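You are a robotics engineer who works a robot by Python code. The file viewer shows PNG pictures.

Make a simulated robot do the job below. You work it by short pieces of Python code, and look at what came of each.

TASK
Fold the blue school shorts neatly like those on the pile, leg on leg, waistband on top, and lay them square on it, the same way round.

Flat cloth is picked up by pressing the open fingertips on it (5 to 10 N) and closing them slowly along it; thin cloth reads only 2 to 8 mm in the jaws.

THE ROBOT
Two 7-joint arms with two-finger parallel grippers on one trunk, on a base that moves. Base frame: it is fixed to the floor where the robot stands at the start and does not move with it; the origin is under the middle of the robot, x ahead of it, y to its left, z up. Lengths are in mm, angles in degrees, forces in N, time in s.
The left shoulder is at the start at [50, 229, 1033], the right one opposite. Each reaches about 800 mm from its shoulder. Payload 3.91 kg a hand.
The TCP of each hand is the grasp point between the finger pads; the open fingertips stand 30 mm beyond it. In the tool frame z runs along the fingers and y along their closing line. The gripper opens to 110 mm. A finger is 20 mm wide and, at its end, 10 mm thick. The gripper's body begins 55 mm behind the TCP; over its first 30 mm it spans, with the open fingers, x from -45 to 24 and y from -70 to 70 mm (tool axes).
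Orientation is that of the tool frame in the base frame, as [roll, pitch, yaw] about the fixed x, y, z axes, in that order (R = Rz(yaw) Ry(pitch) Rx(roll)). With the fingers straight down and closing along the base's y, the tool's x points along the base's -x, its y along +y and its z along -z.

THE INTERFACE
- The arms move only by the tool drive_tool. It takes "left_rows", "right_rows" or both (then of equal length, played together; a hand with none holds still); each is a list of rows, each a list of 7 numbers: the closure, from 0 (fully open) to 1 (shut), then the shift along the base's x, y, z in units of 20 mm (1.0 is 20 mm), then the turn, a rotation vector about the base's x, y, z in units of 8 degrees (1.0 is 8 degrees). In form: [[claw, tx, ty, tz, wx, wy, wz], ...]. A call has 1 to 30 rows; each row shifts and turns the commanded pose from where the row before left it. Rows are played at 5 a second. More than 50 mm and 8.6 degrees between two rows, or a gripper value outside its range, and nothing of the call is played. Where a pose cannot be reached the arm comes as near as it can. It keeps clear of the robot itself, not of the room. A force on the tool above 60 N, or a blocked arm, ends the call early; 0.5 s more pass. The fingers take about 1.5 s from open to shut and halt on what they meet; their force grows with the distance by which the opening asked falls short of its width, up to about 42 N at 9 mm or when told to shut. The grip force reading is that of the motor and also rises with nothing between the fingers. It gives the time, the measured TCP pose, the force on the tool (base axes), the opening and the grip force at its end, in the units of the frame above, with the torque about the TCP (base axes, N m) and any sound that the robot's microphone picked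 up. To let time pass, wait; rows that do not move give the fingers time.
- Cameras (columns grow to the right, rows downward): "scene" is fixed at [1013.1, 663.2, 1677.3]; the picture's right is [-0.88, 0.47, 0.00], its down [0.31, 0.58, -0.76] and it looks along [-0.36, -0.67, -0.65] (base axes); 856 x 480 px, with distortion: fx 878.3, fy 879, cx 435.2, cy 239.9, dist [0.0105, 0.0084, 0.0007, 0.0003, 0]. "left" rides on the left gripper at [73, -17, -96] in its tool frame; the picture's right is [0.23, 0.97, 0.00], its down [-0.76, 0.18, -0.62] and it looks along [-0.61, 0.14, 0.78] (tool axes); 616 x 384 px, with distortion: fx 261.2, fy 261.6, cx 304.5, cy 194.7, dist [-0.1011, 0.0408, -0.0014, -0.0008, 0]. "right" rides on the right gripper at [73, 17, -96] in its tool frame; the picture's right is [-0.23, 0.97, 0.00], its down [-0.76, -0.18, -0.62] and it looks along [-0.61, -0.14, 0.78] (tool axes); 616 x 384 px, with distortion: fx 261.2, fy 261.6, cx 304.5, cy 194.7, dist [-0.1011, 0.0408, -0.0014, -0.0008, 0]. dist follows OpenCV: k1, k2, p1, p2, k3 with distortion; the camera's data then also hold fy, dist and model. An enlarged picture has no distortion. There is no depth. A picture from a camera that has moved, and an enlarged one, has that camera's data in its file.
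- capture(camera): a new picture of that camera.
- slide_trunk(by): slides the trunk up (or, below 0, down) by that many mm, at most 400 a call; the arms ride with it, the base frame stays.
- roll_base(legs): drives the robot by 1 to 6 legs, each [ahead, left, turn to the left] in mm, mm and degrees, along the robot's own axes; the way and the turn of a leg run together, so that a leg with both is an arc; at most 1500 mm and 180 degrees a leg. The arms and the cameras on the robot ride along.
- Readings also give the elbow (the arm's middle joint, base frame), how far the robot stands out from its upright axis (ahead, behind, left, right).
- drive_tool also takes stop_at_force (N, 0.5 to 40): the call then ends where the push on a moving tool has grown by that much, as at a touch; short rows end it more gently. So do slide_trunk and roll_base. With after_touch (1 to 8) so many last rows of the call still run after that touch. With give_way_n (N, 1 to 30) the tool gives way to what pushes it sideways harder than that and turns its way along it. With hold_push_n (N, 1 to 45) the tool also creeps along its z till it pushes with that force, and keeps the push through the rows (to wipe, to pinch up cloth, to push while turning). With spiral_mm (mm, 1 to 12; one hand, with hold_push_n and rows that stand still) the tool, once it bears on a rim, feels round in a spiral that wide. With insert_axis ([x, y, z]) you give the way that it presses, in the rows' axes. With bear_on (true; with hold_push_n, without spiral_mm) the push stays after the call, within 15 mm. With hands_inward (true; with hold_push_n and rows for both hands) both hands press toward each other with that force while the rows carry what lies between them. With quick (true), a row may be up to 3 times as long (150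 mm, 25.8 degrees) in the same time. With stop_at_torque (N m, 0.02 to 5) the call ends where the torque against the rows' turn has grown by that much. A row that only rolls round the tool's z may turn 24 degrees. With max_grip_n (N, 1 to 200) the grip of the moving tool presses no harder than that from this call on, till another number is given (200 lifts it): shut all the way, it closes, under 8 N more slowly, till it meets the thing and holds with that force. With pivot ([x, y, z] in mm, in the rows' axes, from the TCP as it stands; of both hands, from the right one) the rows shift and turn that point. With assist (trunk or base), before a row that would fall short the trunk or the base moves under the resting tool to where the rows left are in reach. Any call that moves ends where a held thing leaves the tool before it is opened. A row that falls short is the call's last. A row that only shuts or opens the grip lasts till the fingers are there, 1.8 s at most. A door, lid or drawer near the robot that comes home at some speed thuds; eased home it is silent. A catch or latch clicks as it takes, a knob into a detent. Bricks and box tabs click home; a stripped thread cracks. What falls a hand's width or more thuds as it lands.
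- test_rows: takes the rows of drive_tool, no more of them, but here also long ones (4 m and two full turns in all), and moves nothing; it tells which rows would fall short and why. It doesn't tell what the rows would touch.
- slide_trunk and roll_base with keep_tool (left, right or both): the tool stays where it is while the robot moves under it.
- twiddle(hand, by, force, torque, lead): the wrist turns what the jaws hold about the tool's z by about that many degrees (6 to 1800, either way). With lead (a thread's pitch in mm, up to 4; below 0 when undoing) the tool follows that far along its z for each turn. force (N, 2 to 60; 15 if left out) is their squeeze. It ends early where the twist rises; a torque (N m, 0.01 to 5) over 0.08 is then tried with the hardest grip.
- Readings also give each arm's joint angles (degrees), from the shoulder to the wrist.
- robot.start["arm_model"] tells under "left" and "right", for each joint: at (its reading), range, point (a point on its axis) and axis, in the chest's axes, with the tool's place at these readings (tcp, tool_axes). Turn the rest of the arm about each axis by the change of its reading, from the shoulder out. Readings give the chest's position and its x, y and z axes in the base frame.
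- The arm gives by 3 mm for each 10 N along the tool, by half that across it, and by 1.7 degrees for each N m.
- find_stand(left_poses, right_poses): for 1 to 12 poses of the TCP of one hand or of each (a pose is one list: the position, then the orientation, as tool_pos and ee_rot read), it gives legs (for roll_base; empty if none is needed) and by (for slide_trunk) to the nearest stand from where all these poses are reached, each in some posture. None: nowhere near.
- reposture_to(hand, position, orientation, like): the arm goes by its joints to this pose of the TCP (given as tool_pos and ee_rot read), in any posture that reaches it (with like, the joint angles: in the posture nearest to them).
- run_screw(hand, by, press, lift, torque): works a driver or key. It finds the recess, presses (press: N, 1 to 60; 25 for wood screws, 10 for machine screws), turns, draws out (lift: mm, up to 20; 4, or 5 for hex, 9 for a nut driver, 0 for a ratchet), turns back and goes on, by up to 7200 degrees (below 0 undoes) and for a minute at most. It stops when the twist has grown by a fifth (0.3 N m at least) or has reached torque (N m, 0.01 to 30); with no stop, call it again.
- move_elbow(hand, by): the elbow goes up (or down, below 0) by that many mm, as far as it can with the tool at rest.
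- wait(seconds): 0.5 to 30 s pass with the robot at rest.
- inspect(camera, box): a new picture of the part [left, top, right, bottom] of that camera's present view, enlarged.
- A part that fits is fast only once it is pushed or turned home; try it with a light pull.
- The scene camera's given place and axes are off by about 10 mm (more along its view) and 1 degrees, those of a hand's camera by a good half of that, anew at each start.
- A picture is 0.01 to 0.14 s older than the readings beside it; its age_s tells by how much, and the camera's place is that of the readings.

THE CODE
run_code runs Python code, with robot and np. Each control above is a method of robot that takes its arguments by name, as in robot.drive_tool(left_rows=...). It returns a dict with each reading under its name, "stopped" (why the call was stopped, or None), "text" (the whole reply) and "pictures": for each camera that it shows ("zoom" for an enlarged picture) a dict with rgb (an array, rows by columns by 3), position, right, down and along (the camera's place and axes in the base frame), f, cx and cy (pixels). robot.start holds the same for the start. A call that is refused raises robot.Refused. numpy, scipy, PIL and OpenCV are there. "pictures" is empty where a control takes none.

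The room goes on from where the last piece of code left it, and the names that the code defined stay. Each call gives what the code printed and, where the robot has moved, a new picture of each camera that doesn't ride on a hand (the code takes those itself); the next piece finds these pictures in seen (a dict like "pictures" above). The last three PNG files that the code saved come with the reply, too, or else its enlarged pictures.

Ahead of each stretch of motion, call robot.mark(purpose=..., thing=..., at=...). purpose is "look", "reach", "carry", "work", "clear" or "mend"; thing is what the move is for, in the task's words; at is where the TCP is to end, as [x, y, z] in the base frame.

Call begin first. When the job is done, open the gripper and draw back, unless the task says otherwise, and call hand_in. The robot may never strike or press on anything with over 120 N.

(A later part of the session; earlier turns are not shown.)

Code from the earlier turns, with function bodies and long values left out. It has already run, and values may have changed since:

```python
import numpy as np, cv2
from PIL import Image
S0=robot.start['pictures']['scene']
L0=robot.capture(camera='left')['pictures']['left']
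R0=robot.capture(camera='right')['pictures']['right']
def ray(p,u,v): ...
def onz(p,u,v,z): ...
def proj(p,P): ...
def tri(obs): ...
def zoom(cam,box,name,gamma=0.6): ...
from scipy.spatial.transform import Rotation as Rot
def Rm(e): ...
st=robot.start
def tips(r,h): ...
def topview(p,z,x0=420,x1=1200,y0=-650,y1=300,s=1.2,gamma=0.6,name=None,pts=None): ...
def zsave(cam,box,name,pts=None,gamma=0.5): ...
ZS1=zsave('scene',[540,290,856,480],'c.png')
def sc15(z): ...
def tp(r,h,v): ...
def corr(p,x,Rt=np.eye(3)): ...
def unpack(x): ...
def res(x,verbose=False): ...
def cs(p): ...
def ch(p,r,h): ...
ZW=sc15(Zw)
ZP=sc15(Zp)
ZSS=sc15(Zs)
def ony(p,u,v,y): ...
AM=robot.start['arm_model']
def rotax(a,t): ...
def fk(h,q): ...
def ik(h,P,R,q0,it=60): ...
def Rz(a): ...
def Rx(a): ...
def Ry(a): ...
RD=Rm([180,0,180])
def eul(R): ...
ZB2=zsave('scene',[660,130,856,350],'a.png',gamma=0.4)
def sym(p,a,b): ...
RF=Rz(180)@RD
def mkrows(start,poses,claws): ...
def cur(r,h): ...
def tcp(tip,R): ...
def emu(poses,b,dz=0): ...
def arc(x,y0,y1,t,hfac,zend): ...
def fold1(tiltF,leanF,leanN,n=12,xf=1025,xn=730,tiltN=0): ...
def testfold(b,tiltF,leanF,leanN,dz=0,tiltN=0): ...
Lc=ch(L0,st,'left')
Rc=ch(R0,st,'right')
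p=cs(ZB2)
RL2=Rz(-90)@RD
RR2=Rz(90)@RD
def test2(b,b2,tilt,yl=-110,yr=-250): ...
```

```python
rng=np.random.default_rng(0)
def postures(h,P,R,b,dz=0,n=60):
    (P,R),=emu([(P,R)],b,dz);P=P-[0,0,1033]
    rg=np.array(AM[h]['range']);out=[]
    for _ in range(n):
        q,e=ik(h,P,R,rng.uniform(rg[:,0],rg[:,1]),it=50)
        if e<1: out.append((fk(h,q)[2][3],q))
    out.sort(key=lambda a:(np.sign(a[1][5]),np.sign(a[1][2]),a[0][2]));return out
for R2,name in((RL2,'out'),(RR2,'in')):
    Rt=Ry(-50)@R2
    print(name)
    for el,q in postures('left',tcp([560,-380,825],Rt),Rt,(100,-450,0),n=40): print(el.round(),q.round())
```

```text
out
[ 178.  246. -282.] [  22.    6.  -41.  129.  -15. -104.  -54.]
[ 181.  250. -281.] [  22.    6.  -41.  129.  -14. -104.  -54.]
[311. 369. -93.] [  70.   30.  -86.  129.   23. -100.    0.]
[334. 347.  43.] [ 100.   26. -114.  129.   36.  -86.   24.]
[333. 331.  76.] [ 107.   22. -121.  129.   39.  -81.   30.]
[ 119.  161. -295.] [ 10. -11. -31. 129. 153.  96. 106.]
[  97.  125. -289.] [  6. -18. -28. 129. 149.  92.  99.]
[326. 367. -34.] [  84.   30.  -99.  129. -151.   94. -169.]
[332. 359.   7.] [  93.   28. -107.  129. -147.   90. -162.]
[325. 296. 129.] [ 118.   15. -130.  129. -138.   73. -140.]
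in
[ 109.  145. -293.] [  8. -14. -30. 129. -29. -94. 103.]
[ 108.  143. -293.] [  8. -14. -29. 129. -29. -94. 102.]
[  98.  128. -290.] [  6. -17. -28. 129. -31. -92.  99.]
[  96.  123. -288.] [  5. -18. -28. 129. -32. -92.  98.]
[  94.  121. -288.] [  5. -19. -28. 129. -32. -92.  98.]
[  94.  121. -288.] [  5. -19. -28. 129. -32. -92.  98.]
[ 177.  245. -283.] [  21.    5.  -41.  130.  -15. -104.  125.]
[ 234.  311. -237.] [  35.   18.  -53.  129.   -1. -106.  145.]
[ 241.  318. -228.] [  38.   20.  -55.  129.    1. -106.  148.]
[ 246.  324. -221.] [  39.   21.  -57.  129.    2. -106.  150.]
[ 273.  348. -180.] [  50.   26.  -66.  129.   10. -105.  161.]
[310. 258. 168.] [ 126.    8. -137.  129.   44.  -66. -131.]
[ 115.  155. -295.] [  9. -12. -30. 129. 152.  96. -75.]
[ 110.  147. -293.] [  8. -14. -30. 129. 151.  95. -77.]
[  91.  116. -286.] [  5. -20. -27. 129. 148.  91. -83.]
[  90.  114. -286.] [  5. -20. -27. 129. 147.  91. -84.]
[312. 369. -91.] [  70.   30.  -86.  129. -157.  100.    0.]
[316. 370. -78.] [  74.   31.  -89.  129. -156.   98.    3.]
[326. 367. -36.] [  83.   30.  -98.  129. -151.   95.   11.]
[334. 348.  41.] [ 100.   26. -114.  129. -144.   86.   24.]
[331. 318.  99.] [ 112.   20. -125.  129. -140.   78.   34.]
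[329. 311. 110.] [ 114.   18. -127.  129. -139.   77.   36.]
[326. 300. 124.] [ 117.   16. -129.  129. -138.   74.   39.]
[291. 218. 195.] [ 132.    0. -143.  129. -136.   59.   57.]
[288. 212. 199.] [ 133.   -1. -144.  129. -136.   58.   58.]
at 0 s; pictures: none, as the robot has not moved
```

```python
for b2,t in [((0,-450,0),45),((0,-450,0),55),((-60,-450,0),45),((-60,-450,0),55),((50,-450,0),35),((50,-450,0),45),((0,-450,0),35)]:
    print(b2,t,test2((385,-110,9),b2,t)[:420])
Rt=Ry(-45)@RL2
for el,q in postures('left',tcp([560,-380,825],Rt),Rt,(-30,-450,0),n=60): print(el.round(),q.round())
```

```text
(0, -450, 0) 45 left hand would fall short: row 10 (row 10: joint 4 at its end (1 is at the shoulder); short by 64.0 mm and 5.0 degrees; another posture of the arm reaches the last pose; with assist the robot looks for a place from which the rows are in reach)
right hand would fall short: row 10 (row 10: the arm is stretched; short by 39.0 mm and 3.0 degrees; another posture of the arm reaches the last pose; with assist the robot lo
(0, -450, 0) 55 left hand would fall short: row 10 (row 10: joint 4 at its end (1 is at the shoulder); short by 64.0 mm and 5.0 degrees; another posture of the arm reaches the last pose; with assist the robot looks for a place from which the rows are in reach)
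right hand would fall short: row 10 (row 10: the arm is stretched; short by 39.0 mm and 3.0 degrees; another posture of the arm reaches the last pose; with assist the robot lo
(-60, -450, 0) 45 left hand would fall short: row 10, 11 (row 10: the arm is stretched; short by 164.0 mm and 10.0 degrees; another posture of the arm reaches the last pose; with assist the robot looks for a place from which the rows are in reach)
right hand would fall short: row 10, 11 (row 10: the arm is stretched; short by 112.0 mm and 6.0 degrees; another posture of the arm reaches the last pose; with assist the robot looks for a 
(-60, -450, 0) 55 left hand would fall short: row 10, 11 (row 10: the arm is stretched; short by 164.0 mm and 10.0 degrees; another posture of the arm reaches the last pose; with assist the robot looks for a place from which the rows are in reach)
right hand would fall short: row 10, 11 (row 10: the arm is stretched; short by 112.0 mm and 6.0 degrees; another posture of the arm reaches the last pose; with assist the robot looks for a 
(50, -450, 0) 35 every row is in reach
(50, -450, 0) 45 every row is in reach
(0, -450, 0) 35 left hand would fall short: row 10 (row 10: joint 4 at its end (1 is at the shoulder); short by 64.0 mm and 5.0 degrees; another posture of the arm reaches the last pose; with assist the robot looks for a place from which the rows are in reach)
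right hand would fall short: row 10 (row 10: the arm is stretched; short by 39.0 mm and 3.0 degrees; another posture of the arm reaches the last pose; with assist the robot lo
[ 221.  152. -248.] [ 31. -13. -18. 101. -17. -91. -75.]
[ 220.  151. -248.] [ 31. -13. -18. 101. -17. -91. -75.]
[ 230.  174. -247.] [ 33.  -9. -22. 101. -13. -92. -71.]
[ 212.  130. -246.] [ 30. -18. -15. 101. -21. -90. -80.]
[ 210.  125. -245.] [ 29. -19. -14. 101. -21. -89. -81.]
[ 303.  320. -155.] [ 56.  20. -58. 101.  20. -90. -32.]
[ 316.  339. -116.] [ 65.  24. -69. 101.  27. -86. -24.]
[ 316.  339. -115.] [ 65.  24. -69. 101.  27. -86. -24.]
[ 320.  344. -101.] [ 68.  25. -73. 101.  30. -84. -21.]
[321. 345. -97.] [ 69.  26. -74. 101.  30. -84. -20.]
[323. 347. -90.] [ 71.  26. -76. 101.  31. -83. -19.]
[325. 349. -79.] [ 73.  26. -79. 101.  33. -82. -17.]
[328. 351. -66.] [ 76.  27. -83. 101.  35. -81. -15.]
[337. 346.  15.] [  94.   26. -104.  101.   45.  -70.   -1.]
[337. 336.  48.] [ 101.   24. -113.  101.   48.  -65.    4.]
[337. 329.  66.] [ 105.   22. -118.  101.   50.  -62.    7.]
[336. 325.  73.] [ 106.   21. -120.  101.   51.  -61.    8.]
[336. 323.  77.] [ 107.   21. -121.  101.   51.  -60.    9.]
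[327. 284. 129.] [ 118.   13. -135.  101.   56.  -49.   18.]
[316. 248. 159.] [ 124.    6. -144.  101.   59.  -41.   25.]
[ 215.  137. -247.] [ 30. -16. -16. 101. 161.  90. 102.]
[ 214.  135. -247.] [ 30. -17. -15. 101. 160.  90. 101.]
[ 210.  125. -245.] [ 29. -19. -14. 101. 159.  89.  99.]
[ 208.  120. -244.] [ 29. -20. -13. 101. 158.  89.  98.]
[ 208.  119. -244.] [ 29. -20. -13. 101. 158.  89.  98.]
[ 208.  119. -244.] [ 29. -20. -13. 101. 158.  89.  98.]
[ 208.  119. -244.] [ 29. -20. -13. 101. 158.  89.  98.]
[ 312.  334. -129.] [  62.   23.  -65.  101. -155.   87.  154.]
[322. 346. -92.] [  70.   26.  -75.  101. -149.   84.  161.]
[331. 352. -48.] [  80.   27.  -87.  101. -143.   78.  168.]
[334. 314.  91.] [ 110.   19. -125.  101. -127.   57. -169.]
[331. 298. 114.] [ 115.   16. -131.  101. -125.   53. -165.]
[327. 284. 129.] [ 118.   13. -135.  101. -124.   49. -162.]
[324. 274. 139.] [ 120.   11. -138.  101. -123.   47. -160.]
at 0 s; pictures: scene
```

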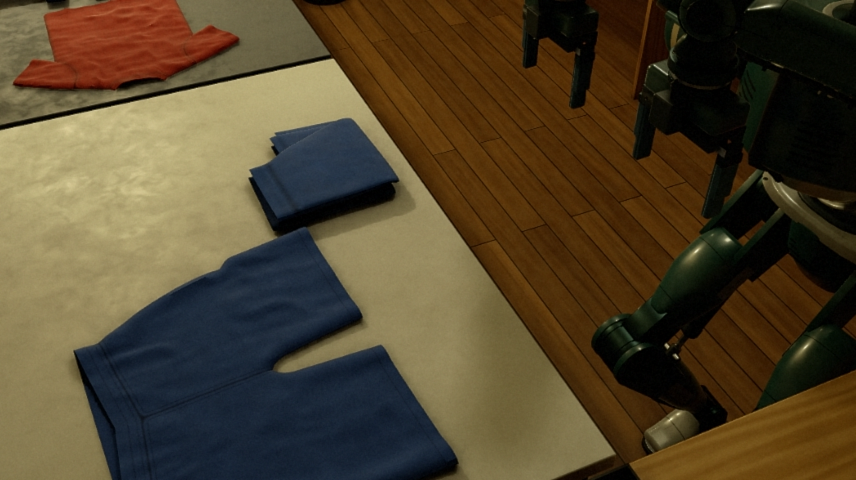

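```python
def leg(r,goal):
    x,y,th=r['robot x, y, heading'];dth=goal[2]-th
    d=Rz(-th-dth/2)@np.array([goal[0]-x,goal[1]-y,0]);a=np.radians(dth)/2
    k=a/np.sin(a) if abs(a)>1e-6 else 1
    return [float(d[0]*k),float(d[1]*k),float(dth)]
print('cabinet foot',onz(cs(S0),634,98,0).round(),'stool',onz(cs(S0),320,4,0).round())
robot.mark(purpose='reach',thing='blue school shorts',at=[730,120,814])
r=robot.roll_base(legs=[leg(st,(390,-112,9))]);print(r['text'])
def hands(r,tag=''):
    out={}
    for h in('left','right'):
        c=robot.capture(camera=h);p=c['pictures'][h];out[h]=ch(p,r,h)
        Image.fromarray((255*(p['rgb']/255.)**0.7).astype(np.uint8)).resize((1232,768),Image.LANCZOS).save(f'{h}{tag}.png')
    return out
H1=hands(r);r1=r
```

```text
cabinet foot [ -843. -1313.     0.] stool [ -141. -2457.     0.]
time: 6.8
left_tool_pos: [752.8, 53.2, 1090.9]
left_ee_rot: [179.9, 0.3, -171.5]
left_contact_force: [-0.2, 0.0, 0.2]
left_torque: [0.0, -0.02, 0.0]
left_width: 110.0
left_grasp_force: 0.0
left_joint angles: [134.4, 26.6, -102.8, 91.7, -51.0, 97.4, -117.1]
left_elbow: [566.9, 284.1, 1230.0]
right_tool_pos: [752.8, -251.2, 1039.6]
right_ee_rot: [179.7, 0.2, -170.9]
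right_contact_force: [-0.1, -0.2, -0.2]
right_torque: [0.03, -0.01, 0.0]
right_width: 110.0
right_grasp_force: 0.1
right_joint angles: [135.6, 51.1, -106.0, 113.7, -56.4, 97.2, -119.5]
right_elbow: [633.1, -523.8, 1178.9]
trunk travel left (down, up): [-253.0, 250.0]
robot x, y, heading: [367.4, -102.7, 8.5]
stands out: [450.0, 300.0, 420.0, 520.0]
chest position: [365.7, -101.2, 1033.1]
chest axes: [[0.9885, 0.1514, 0.0], [-0.1514, 0.9885, 0.0], [0.0, 0.0, 1.0]]
stops so far: 1
stopped in leg 1: the robot was blocked (the scanner: something stands in the base's way); the commanded pose is now the measured one
at 7 s; pictures: scene, left.png, right.png
```

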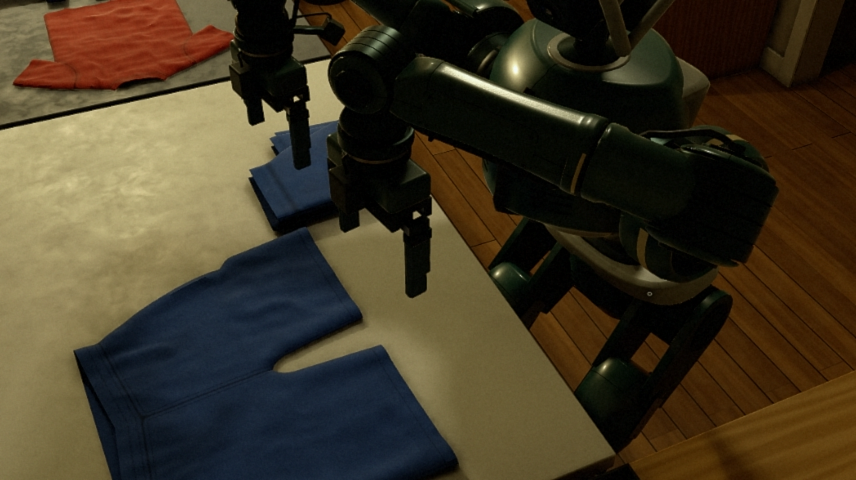

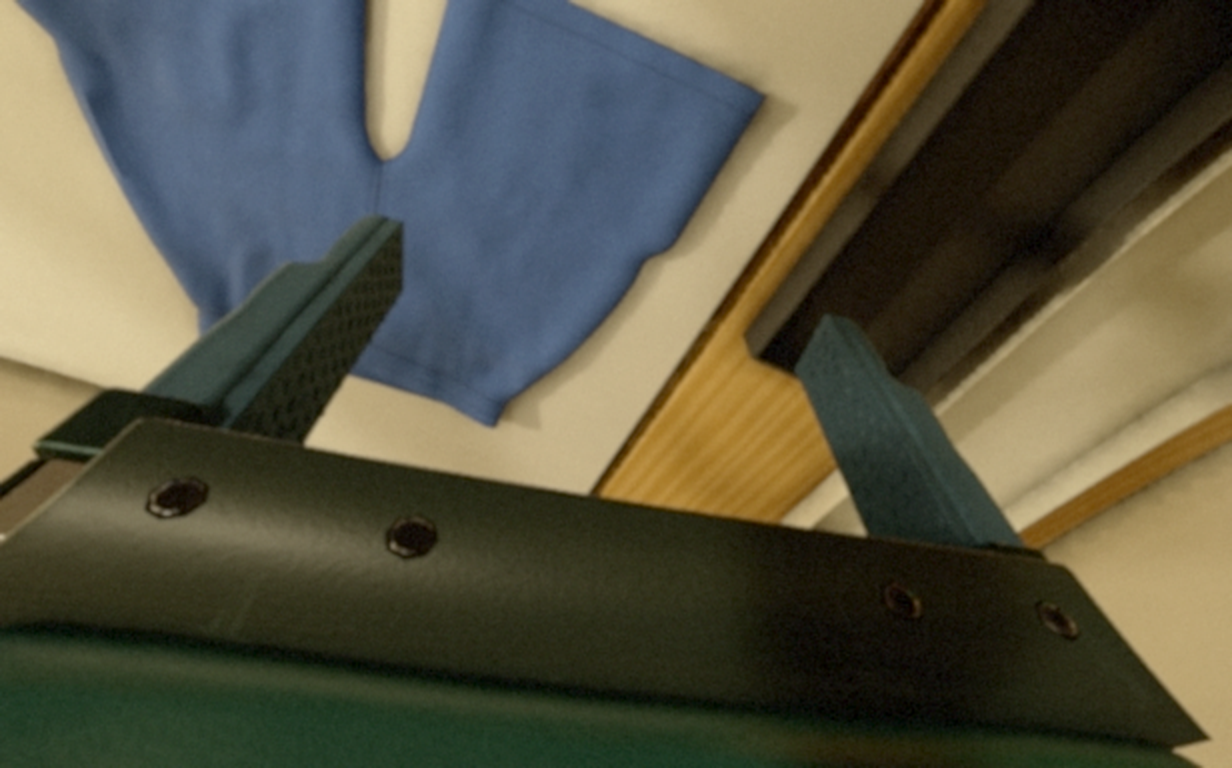

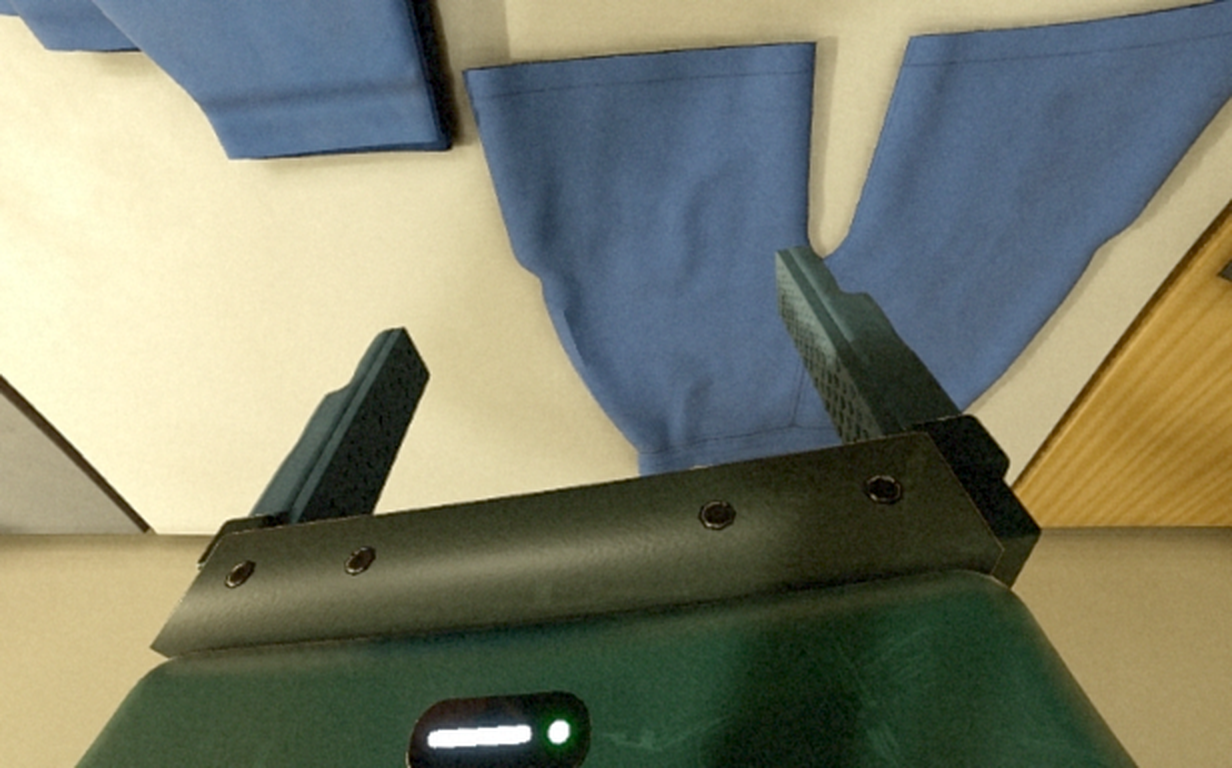

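```python
a=topview(H1['left'],792,x0=620,x1=1130,y0=-600,y1=250,s=1.4,name='a.png')
b=topview(H1['right'],792,x0=620,x1=1130,y0=-600,y1=250,s=1.4,name='b.png')
ZT1=zsave('scene',[220,90,460,310],'c.png',gamma=0.4)
Sc=cs(S0)
for n,obs in {'hemRo':[(cs(ZSS),752,32),(H1['right'],464/2,70/2)],'hemRi':[(cs(ZSS),905,274),(H1['right'],815/2,42/2)],'hemLi':[(cs(ZSS),960,352),(H1['right'],909/2,37/2)],
 'hemLo':[(cs(ZSS),1166,668),(H1['left'],765/2,96/2)],'crotch':[(cs(ZW),1227,192),(H1['left'],385/2,161/2),(H1['right'],823/2,259/2)],
 'pileWc':[(cs(ZP),383,600),(H1['right'],440/2,146/2)],'pileWs':[(cs(ZP),221,329),(H1['right'],229/2,158/2)],'pileHem':[(cs(ZP),335,156),(H1['right'],47/2,50/2)],'seam':[(cs(ZW),606,418),(H1['right'],794/2,424/2)]}.items(): print(n,tri(obs))
print('waistL',onz(H1['left'],495/2,426/2,797).round(),onz(H1['left'],505/2,403/2,796).round())
```

```text
hemRo (array([ 706.8, -324.2,  794.9]), [1.9, 1.9])
hemRi (array([ 706.1, -119.3,  791.1]), [0.6, 0.6])
hemLi (array([704.7, -62.2, 788.5]), [2.1, 2.1])
hemLo (array([706.5, 145.1, 794.3]), [2.6, 2.6])
crotch (array([847.4, -89. , 788.8]), [1.1, 1.5, 0.8])
pileWc (array([ 743.1, -342.6,  812.4]), [2.9, 2.9])
pileWs (array([ 739.8, -477.7,  811.4]), [0.9, 0.9])
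pileHem (array([ 680.5, -546.1,  810.5]), [1.5, 1.5])
seam (array([1011.3,  -87.5,  792.9]), [1.2, 1.2])
waistL [1068.   51.  797.] [1035.   53.  796.]
at 7 s; pictures: a.png, b.png, c.png
```

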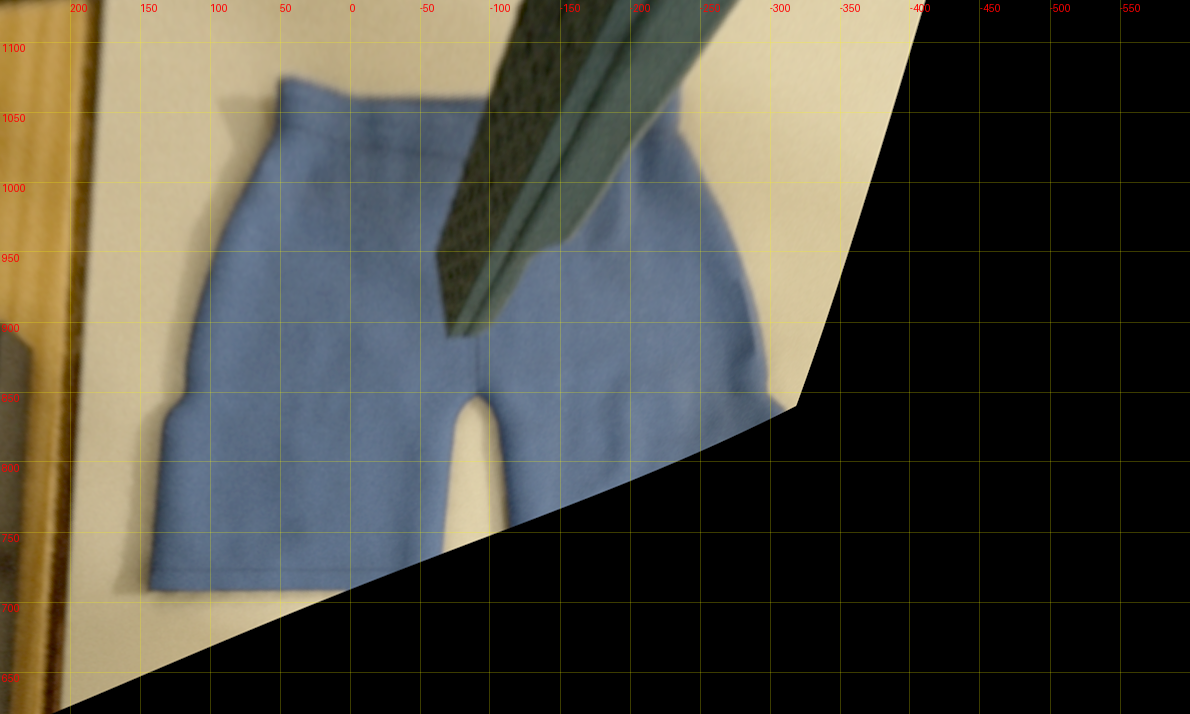

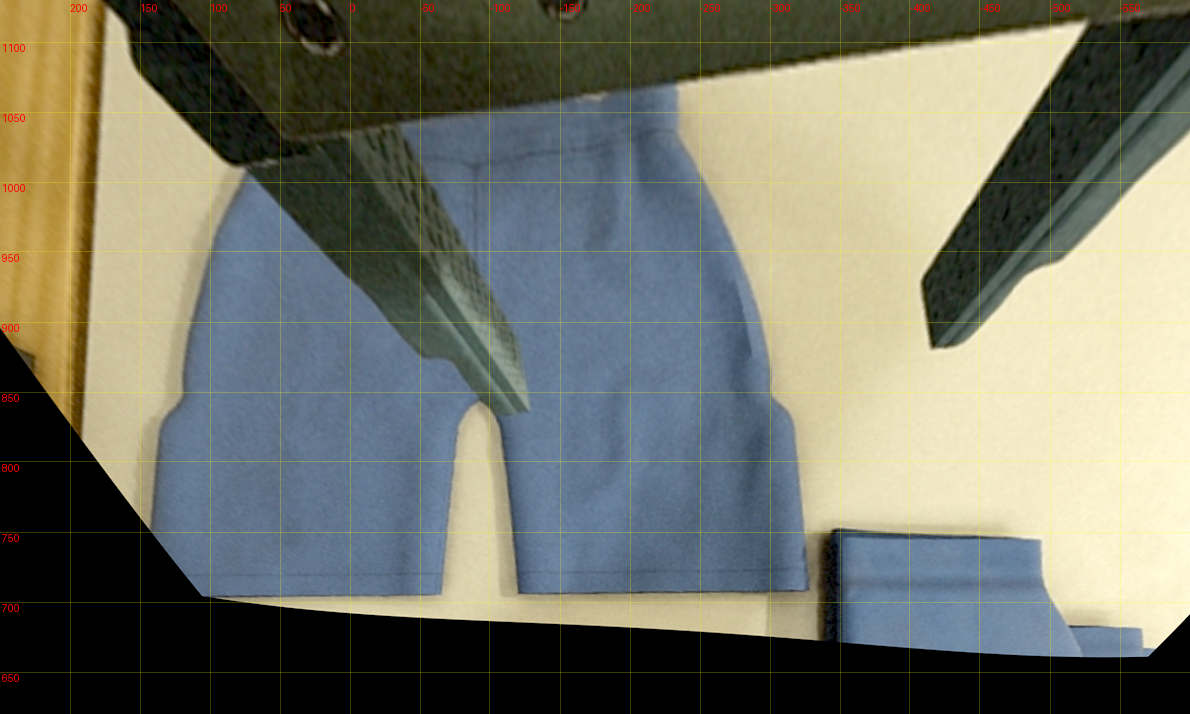

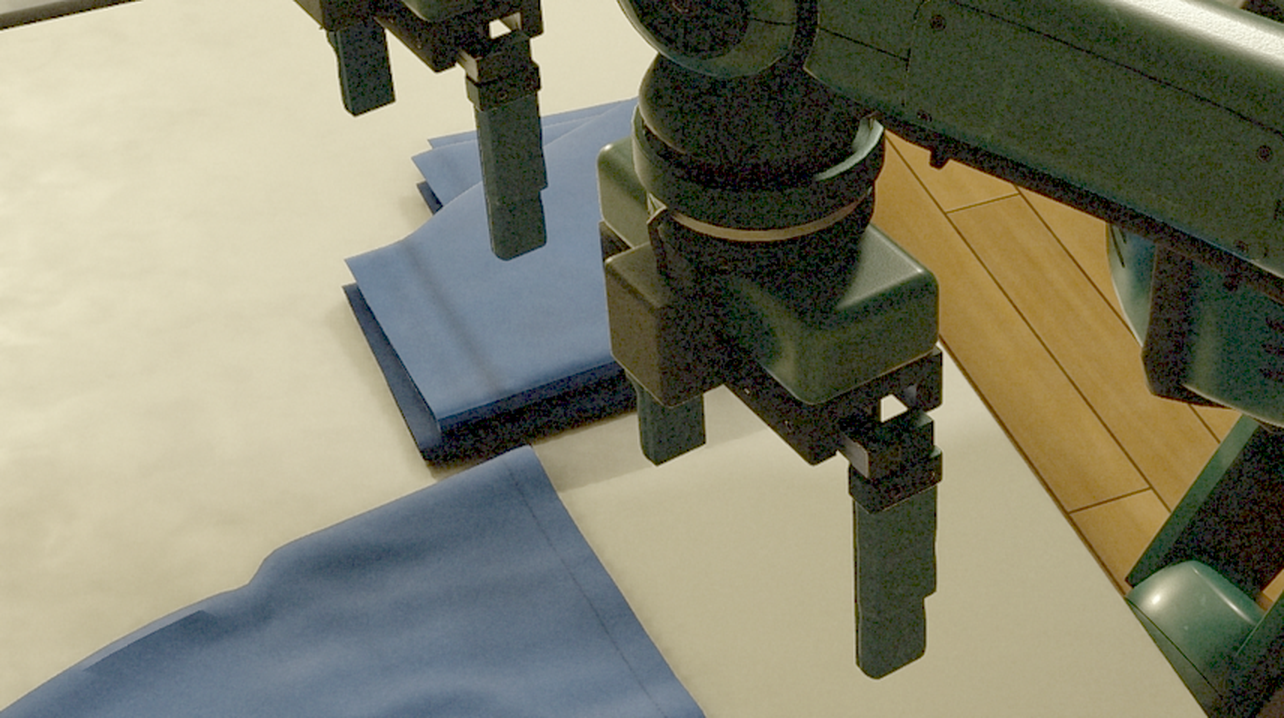

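```python
def ease(n,k=0.2):
    t=(np.arange(n)+.5)/n; v=np.minimum(1,np.minimum(t,1-t)/k); v=np.maximum(v,0.25); return np.cumsum(v)/v.sum()
def claw(w): return 1-w/110.
def approach1(r,xf,tiltF,n=28,zh=812):
    out={};ends={}
    for h,tip,tilt,dy in(('left',[728,125,zh],0,None),('right',[xf,41,zh+4],tiltF,None)):
        P0,R0_=cur(r,h); Re=Ry(-tilt)@RF; Pe=tcp(tip,Re)
        yaw0=r[h+'_ee_rot'][2]; yaw0=yaw0 if h=='left' else yaw0+360
        E0=R0_@(Rz(yaw0)@RF).T; e0=Rot.from_matrix(E0).as_rotvec()
        ps=[];cl=[]
        for s in ease(n,0.12):
            R=Rot.from_rotvec(e0*(1-s)).as_matrix()@Ry(-tilt*s)@Rz(yaw0*(1-s))@RF
            sxy=1-(1-s)**1.5; sz=s**1.25
            P=P0+(Pe-P0)*np.array([sxy,sxy,sz]); ps.append((P,R)); cl.append(claw(110-60*s))
        out[h+'_rows']=mkrows((P0,R0_),ps,cl); ends[h]=ps[-1]
    return out,ends
def foldpath(pl,pr,yl,yr,tiltF,tiltE,leanF,leanN,n=12,zend=12):
    L=[];Rr=[]
    for t in ease(n,0.15):
        s=np.clip((t-0.3)/0.65,0,1)
        Rn=Rx(leanN*s)@RF;Rf=Rx(leanF*s)@Ry(-(tiltF+(tiltE-tiltF)*s))@RF
        L.append((tcp(arc(pl[0],pl[1],yl,t,0.97,zend),Rn),Rn));Rr.append((tcp(arc(pr[0],pr[1],yr,t,0.97,zend)+[0,0,4],Rf),Rf))
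    return L,Rr
rows,ends=approach1(r,1026,27)
print([round(max(np.linalg.norm(np.array(x)[:,4:],axis=1))*8,1) for x in rows.values()])
print(robot.test_rows(**rows)['text'])
for xf,tf,te,lf,ln in [(1026,27,20,30,0),(1026,25,20,30,0),(1026,23,15,35,-8),(1026,27,20,35,-10)]:
    rows,ends=approach1(r,xf,tf,n=6,zh=786)
    L,Rr=foldpath([728,102],[xf,18],-281,-197,tf,te,lf,ln)
    rows['left_rows']+=mkrows(ends['left'],L,[1]*30);rows['right_rows']+=mkrows(ends['right'],Rr,[1]*30)
    print(xf,tf,te,lf,ln,robot.test_rows(**rows)['text'])
```

```text
[np.float64(6.9), np.float64(7.7)]
every row is in reach
1026 27 20 30 0 left hand would fall short: row 16, 17, 18 (row 16: joint 2 at its end (1 is at the shoulder); short by 16.0 mm and 0.0 degrees; no clear posture reaches the last pose from here; it does with the base 71.0 mm ahead and -71.0 to the left; it does with the tool turned by [-11.0, -11.0, 0.0] degrees about the base axes; with assist the robot looks for a place from which the rows are in reach)
1026 25 20 30 0 left hand would fall short: row 16, 17, 18 (row 16: joint 2 at its end (1 is at the shoulder); short by 16.0 mm and 0.0 degrees; no clear posture reaches the last pose from here; it does with the base 71.0 mm ahead and -71.0 to the left; it does with the tool turned by [-11.0, -11.0, 0.0] degrees about the base axes; with assist the robot looks for a place from which the rows are in reach)
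1026 23 15 35 -8 every row is in reach
1026 27 20 35 -10 every row is in reach
at 7 s; pictures: scene
```

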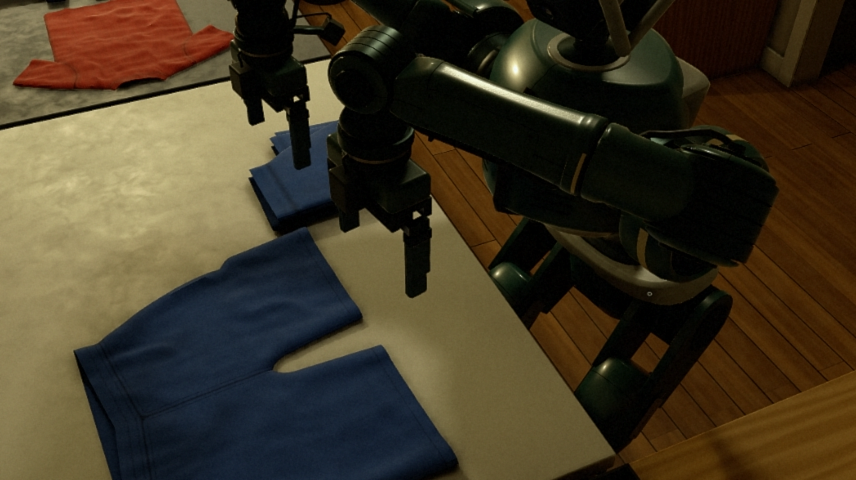

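```python
for sh,te,lf,ln in [(120,10,35,10),(120,10,40,20),(150,10,40,20),(150,10,45,30),(100,10,35,10),(170,10,45,30)]:
    rows,ends=approach1(r,1026,24,n=6,zh=786)
    L,Rr=foldpath([728,102],[1026,18],-281,-197,24,te,lf,ln)
    off=np.array([20,sh,0])
    L=[(P+off*(i>=6),R) for i,(P,R) in enumerate(L)];Rr=[(P+off*(i>=6),R) for i,(P,R) in enumerate(Rr)]
    rows['left_rows']+=mkrows(ends['left'],L,[1]*30);rows['right_rows']+=mkrows(ends['right'],Rr,[1]*30)
    print(sh,te,lf,ln,robot.test_rows(**rows)['text'][:400])
```

```text
120 10 35 10 every row is in reach
120 10 40 20 every row is in reach
150 10 40 20 every row is in reach
150 10 45 30 every row is in reach
100 10 35 10 every row is in reach
170 10 45 30 every row is in reach
at 7 s; pictures: scene
```

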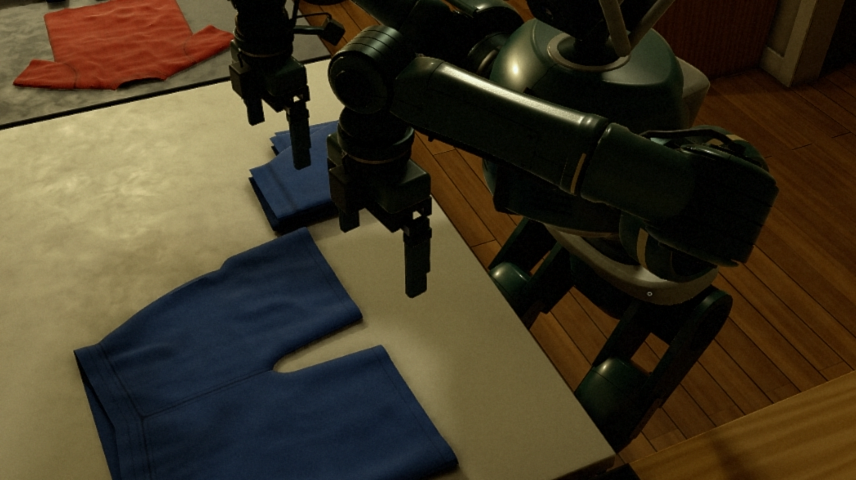

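```python
rows,ends=approach1(r,1026,24)
print(robot.test_rows(**rows)['text'])
robot.mark(purpose='reach',thing='left side of the blue shorts, hem and waistband',at=[728,125,816])
r=robot.drive_tool(**rows);print(r['text'])
H2=hands(r);r2=r
```

```text
every row is in reach
time: 12.9
left_tool_pos: [728.0, 125.1, 841.5]
left_ee_rot: [-180.0, -0.1, 0.1]
left_contact_force: [-0.1, 0.2, 0.1]
left_torque: [-0.02, -0.01, 0.0]
left_width: 50.0
left_grasp_force: 0.0
left_joint angles: [120.2, 40.4, -126.4, 118.3, -76.3, 66.2, 59.1]
left_elbow: [568.1, 352.1, 1148.2]
right_tool_pos: [1013.7, 40.8, 842.6]
right_ee_rot: [-179.9, -24.0, 0.1]
right_contact_force: [-0.6, -0.3, -0.4]
right_torque: [0.04, -0.09, 0.03]
right_width: 51.5
right_grasp_force: 0.1
right_joint angles: [95.2, -18.7, -124.3, 22.9, -73.3, 65.4, 51.3]
right_elbow: [717.1, -163.1, 1048.9]
left joints allow a turn about the tool's z of: [230.0, -120.0]
right joints allow a turn about the tool's z of: [120.0, -220.0]
trunk travel left (down, up): [-253.0, 250.0]
robot x, y, heading: [367.4, -102.7, 8.5]
stands out: [710.0, 300.0, 490.0, 300.0]
chest position: [365.7, -101.2, 1033.9]
chest axes: [[0.9885, 0.1514, 0.0], [-0.1514, 0.9885, -0.0001], [0.0, 0.0001, 1.0]]
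stops so far: 1
at 13 s; pictures: scene, left.png, right.png
```

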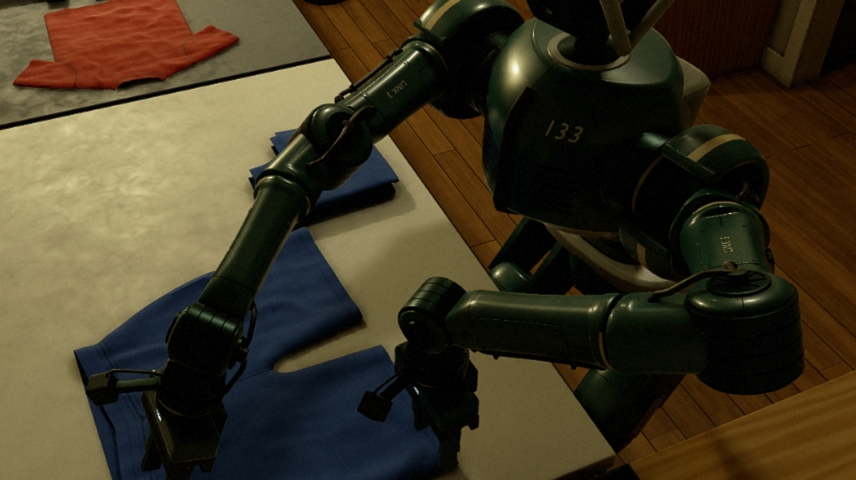

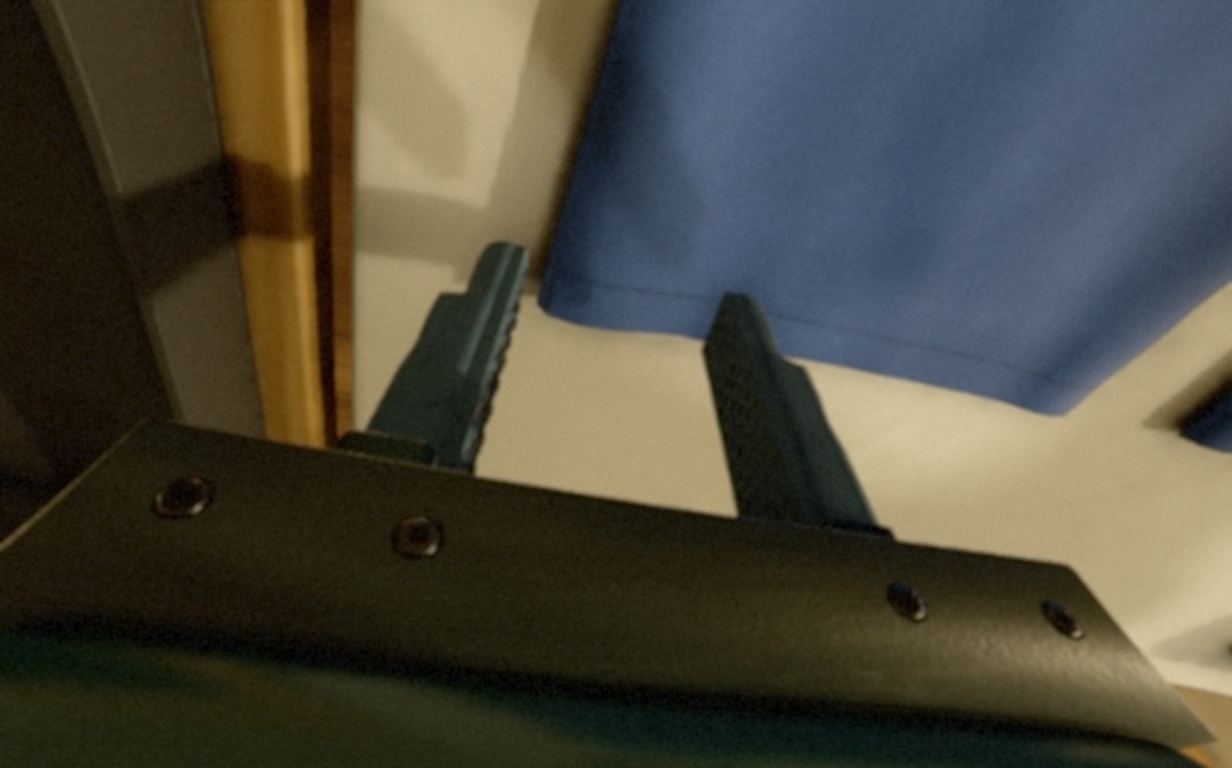

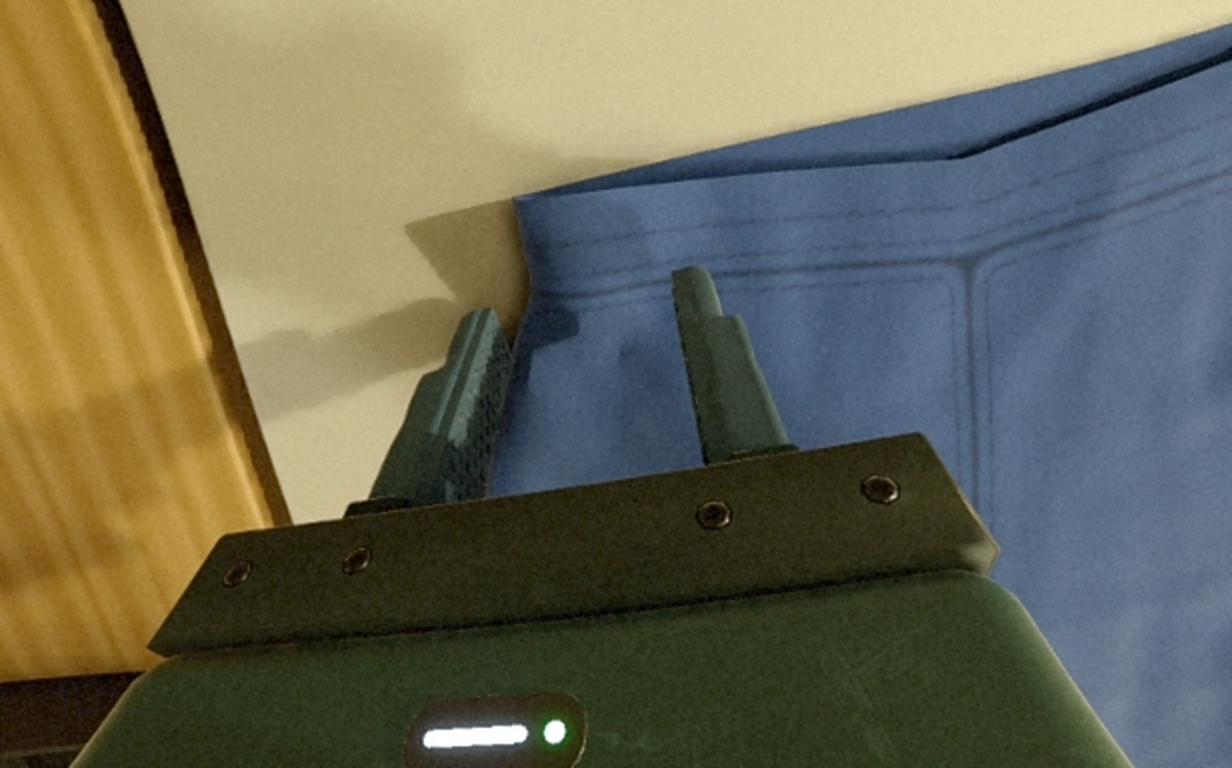

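```python
print('left edge',onz(H2['left'],540/2,303/2,794).round(),onz(H2['left'],556/2,240/2,794).round())
print('right edge',onz(H2['right'],513/2,198/2,797).round(),onz(H2['right'],530/2,292/2,796).round(),onz(H2['right'],510/2,385/2,795).round())
def short(r):
    for h in('left','right'):
        P,R=cur(r,h);print(h,'tcp',P,'tip',(P+30*R[:,2]).round(1),'rot',r[h+'_ee_rot'],'F',r[h+'_contact_force'],'T',r[h+'_torque'],'w',r[h+'_width'],'g',r[h+'_grasp_force'],'q',r[h+'_joint angles'])
    print('t',r['time'],'base',r['robot x, y, heading'],'chest',r['chest position'],'stopped',r['stopped'])
c=claw(50)
r=robot.drive_tool(left_rows=[[c,0,0,-0.3,0,0,0]]*3,right_rows=[[c,0,0.03,-0.3,0,0,0]]*3);short(r)
r=robot.drive_tool(left_rows=[[c,0,0,0,0,0,0]]*5,right_rows=[[c,0,0,0,0,0,0]]*5,hold_push_n=7);print(r['text'])
H3=hands(r)
```

```text
left edge [714. 146. 794.] [734. 145. 794.]
right edge [1068.   59.  797.] [1037.   60.  796.] [1007.   75.  795.]
left tcp [728.  125.2 824.3] tip [728.1 125.2 794.3] rot [-180.0, -0.1, 0.0] F [0.0, 0.1, 0.3] T [-0.02, 0.0, 0.0] w 50.0 g 0.0 q [118.6, 39.8, -127.7, 118.2, -78.2, 64.3, 59.8]
right tcp [1013.3   42.7  825.7] tip [1025.5   42.8  798.3] rot [-179.9, -24.1, 0.1] F [-0.8, -0.4, -0.1] T [0.06, -0.09, 0.02] w 51.5 g 0.0 q [92.2, -19.2, -119.8, 20.8, -79.2, 65.4, 51.2]
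t 13.9 base [367.4, -102.7, 8.5] chest [365.6, -101.4, 1032.4] stopped None
time: 15.3
left_tool_pos: [727.8, 125.1, 812.5]
left_ee_rot: [179.9, -0.2, 0.0]
left_contact_force: [-0.5, 0.7, 3.5]
left_mean force: [-0.14, 0.19, 0.84]
left_torque: [-0.08, 0.01, -0.01]
left_width: 50.0
left_grasp_force: 0.0
left_joint angles: [117.1, 39.5, -128.3, 118.0, -79.9, 62.9, 60.4]
left_elbow: [577.0, 349.9, 1135.0]
right_tool_pos: [1017.8, 41.7, 815.4]
right_ee_rot: [-179.8, -24.0, 0.0]
right_contact_force: [-0.3, -0.5, 0.7]
right_mean force: [-0.32, -0.36, 0.16]
right_torque: [0.0, -0.07, 0.01]
right_width: 48.5
right_grasp_force: 0.2
right_joint angles: [88.0, -23.4, -119.4, 9.8, -78.8, 65.7, 45.2]
right_elbow: [702.9, -140.9, 1012.9]
right hand out of reach, approached as far as the arm can: row 5 (row 5: joint 2 at its end (1 is at the shoulder); short by 0.0 mm and 0.0 degrees)
left joints allow a turn about the tool's z of: [230.0, -110.0]
right joints allow a turn about the tool's z of: [120.0, -210.0]
trunk travel left (down, up): [-253.0, 250.0]
robot x, y, heading: [367.4, -102.7, 8.5]
stands out: [710.0, 300.0, 490.0, 300.0]
chest position: [365.4, -101.5, 1032.4]
chest axes: [[0.9885, 0.1514, 0.0003], [-0.1514, 0.9885, 0.0001], [-0.0002, -0.0001, 1.0]]
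stops so far: 1
at 15 s; pictures: scene, left.png, right.png
```

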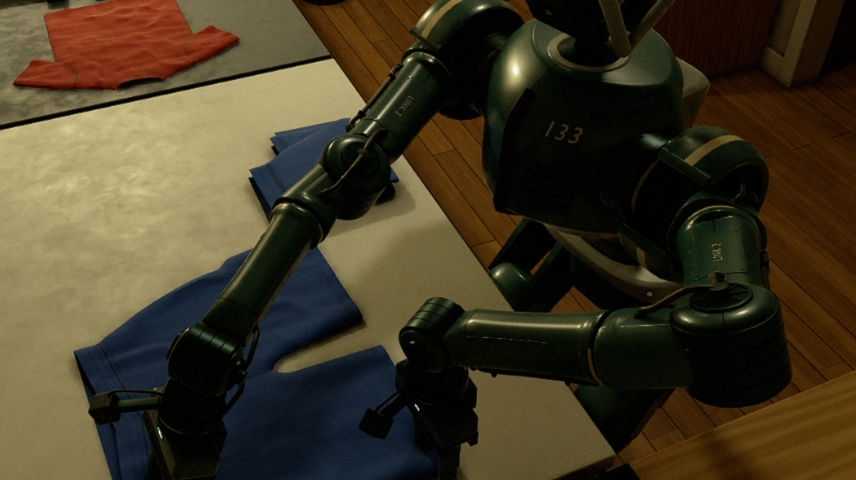

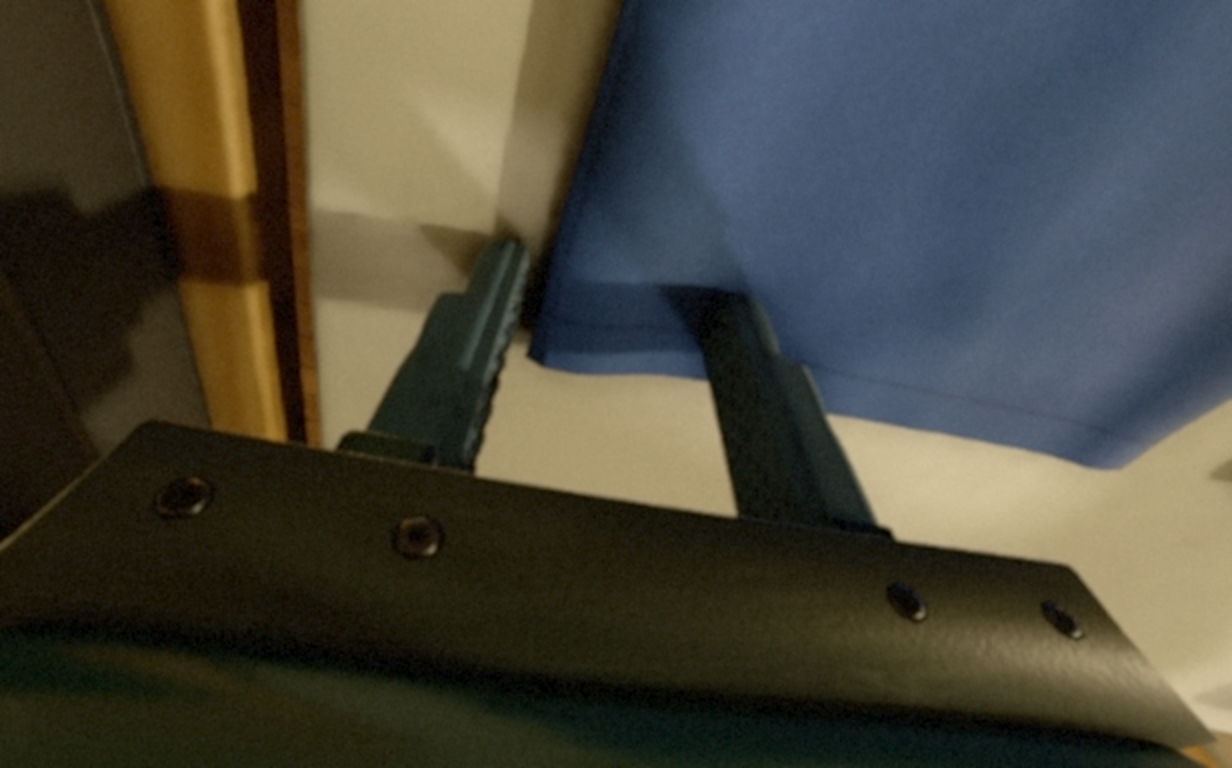

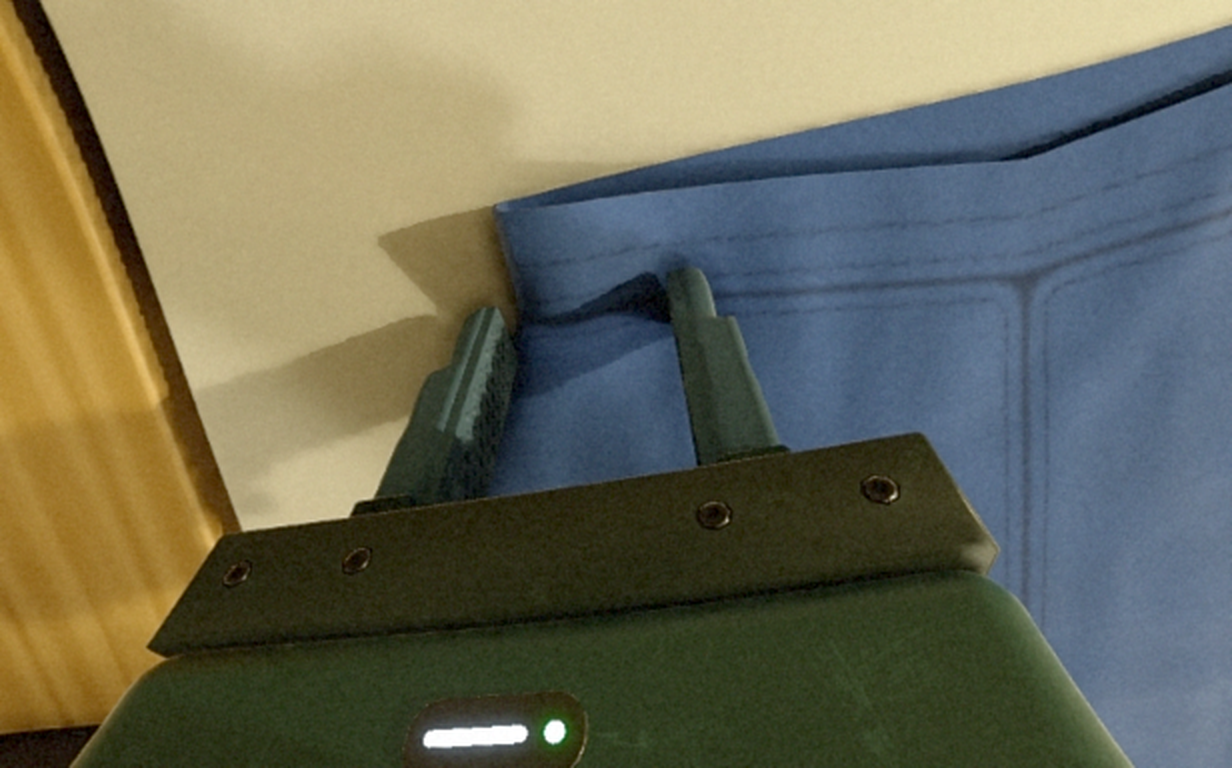

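```python
P,R=cur(r,'right');tip=P+30*R[:,2]
ps=[(tcp(tip,Ry(-3.5*s)@R),Ry(-3.5*s)@R) for s in (0.5,1,1,1,1,1)]
rr=mkrows((P,R),ps,[c]*6)
r=robot.drive_tool(left_rows=[[c,0,0,0,0,0,0]]*6,right_rows=rr,hold_push_n=7);short(r);print(r['text'][-600:])
```

```text
left tcp [727.6 124.8 812.1] tip [727.8 124.6 782.1] rot [179.7, -0.3, 0.0] F [-0.1, 1.6, 6.8] T [-0.18, 0.01, 0.0] w 49.8 g 0.0 q [116.9, 39.6, -128.3, 118.0, -80.0, 62.7, 60.3]
right tcp [1016.3   42.4  814.2] tip [1030.2   42.4  787.6] rot [-180.0, -27.7, 0.1] F [-2.0, -0.3, 6.7] T [-0.06, -0.03, -0.01] w 48.5 g 0.2 q [92.4, -17.4, -122.4, 26.6, -82.3, 61.0, 56.9]
t 16.7 base [367.4, -102.7, 8.5] chest [364.5, -101.4, 1032.2] stopped None
, -0.26, 6.54]
right_torque: [-0.06, -0.03, -0.01]
right_width: 48.5
right_grasp_force: 0.2
right_joint angles: [92.4, -17.4, -122.4, 26.6, -82.3, 61.0, 56.9]
right_elbow: [721.0, -168.1, 1034.2]
left joints allow a turn about the tool's z of: [230.0, -110.0]
right joints allow a turn about the tool's z of: [110.0, -230.0]
trunk travel left (down, up): [-252.0, 251.0]
robot x, y, heading: [367.4, -102.7, 8.5]
stands out: [700.0, 300.0, 490.0, 300.0]
chest position: [364.5, -101.4, 1032.2]
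chest axes: [[0.9885, 0.1514, 0.0013], [-0.1514, 0.9885, 0.0001], [-0.0013, -0.0003, 1.0]]
stops so far: 1
at 17 s; pictures: scene
```

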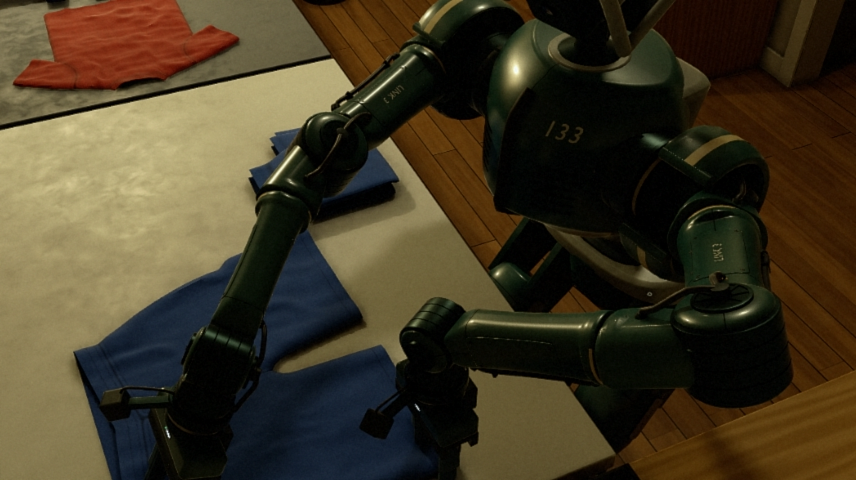

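```python
robot.mark(purpose='work',thing='pinch the left side seam of the blue shorts',at=[728,103,812])
ws=[45,40,35,30,25,20,15,10,5,0,0,0,0]
dy=[-2.5]*8+[-2,0,0,0,0]
rows=[[claw(w),0,d/20,0,0,0,0] for w,d in zip(ws,dy)]
r=robot.drive_tool(left_rows=rows,right_rows=rows,hold_push_n=7);short(r)
H4=hands(r);r4=r
```

```text
left tcp [728.9 103.3 812.2] tip [729.  103.2 782.2] rot [179.9, -0.1, 0.2] F [0.6, 0.3, 6.1] T [-0.07, -0.04, 0.0] w 5.5 g 4.1 q [115.9, 35.9, -126.5, 117.3, -79.4, 62.8, 63.6]
right tcp [1016.8   21.2  814.4] tip [1030.8   21.4  787.9] rot [-179.5, -27.9, -0.1] F [-1.3, 1.6, 7.1] T [0.05, -0.09, 0.02] w 7.8 g 10.0 q [95.8, -11.2, -123.2, 38.1, -83.6, 58.7, 62.0]
t 24.4 base [367.4, -102.7, 8.5] chest [364.5, -101.3, 1032.1] stopped None
at 24 s; pictures: scene, left.png, right.png
```

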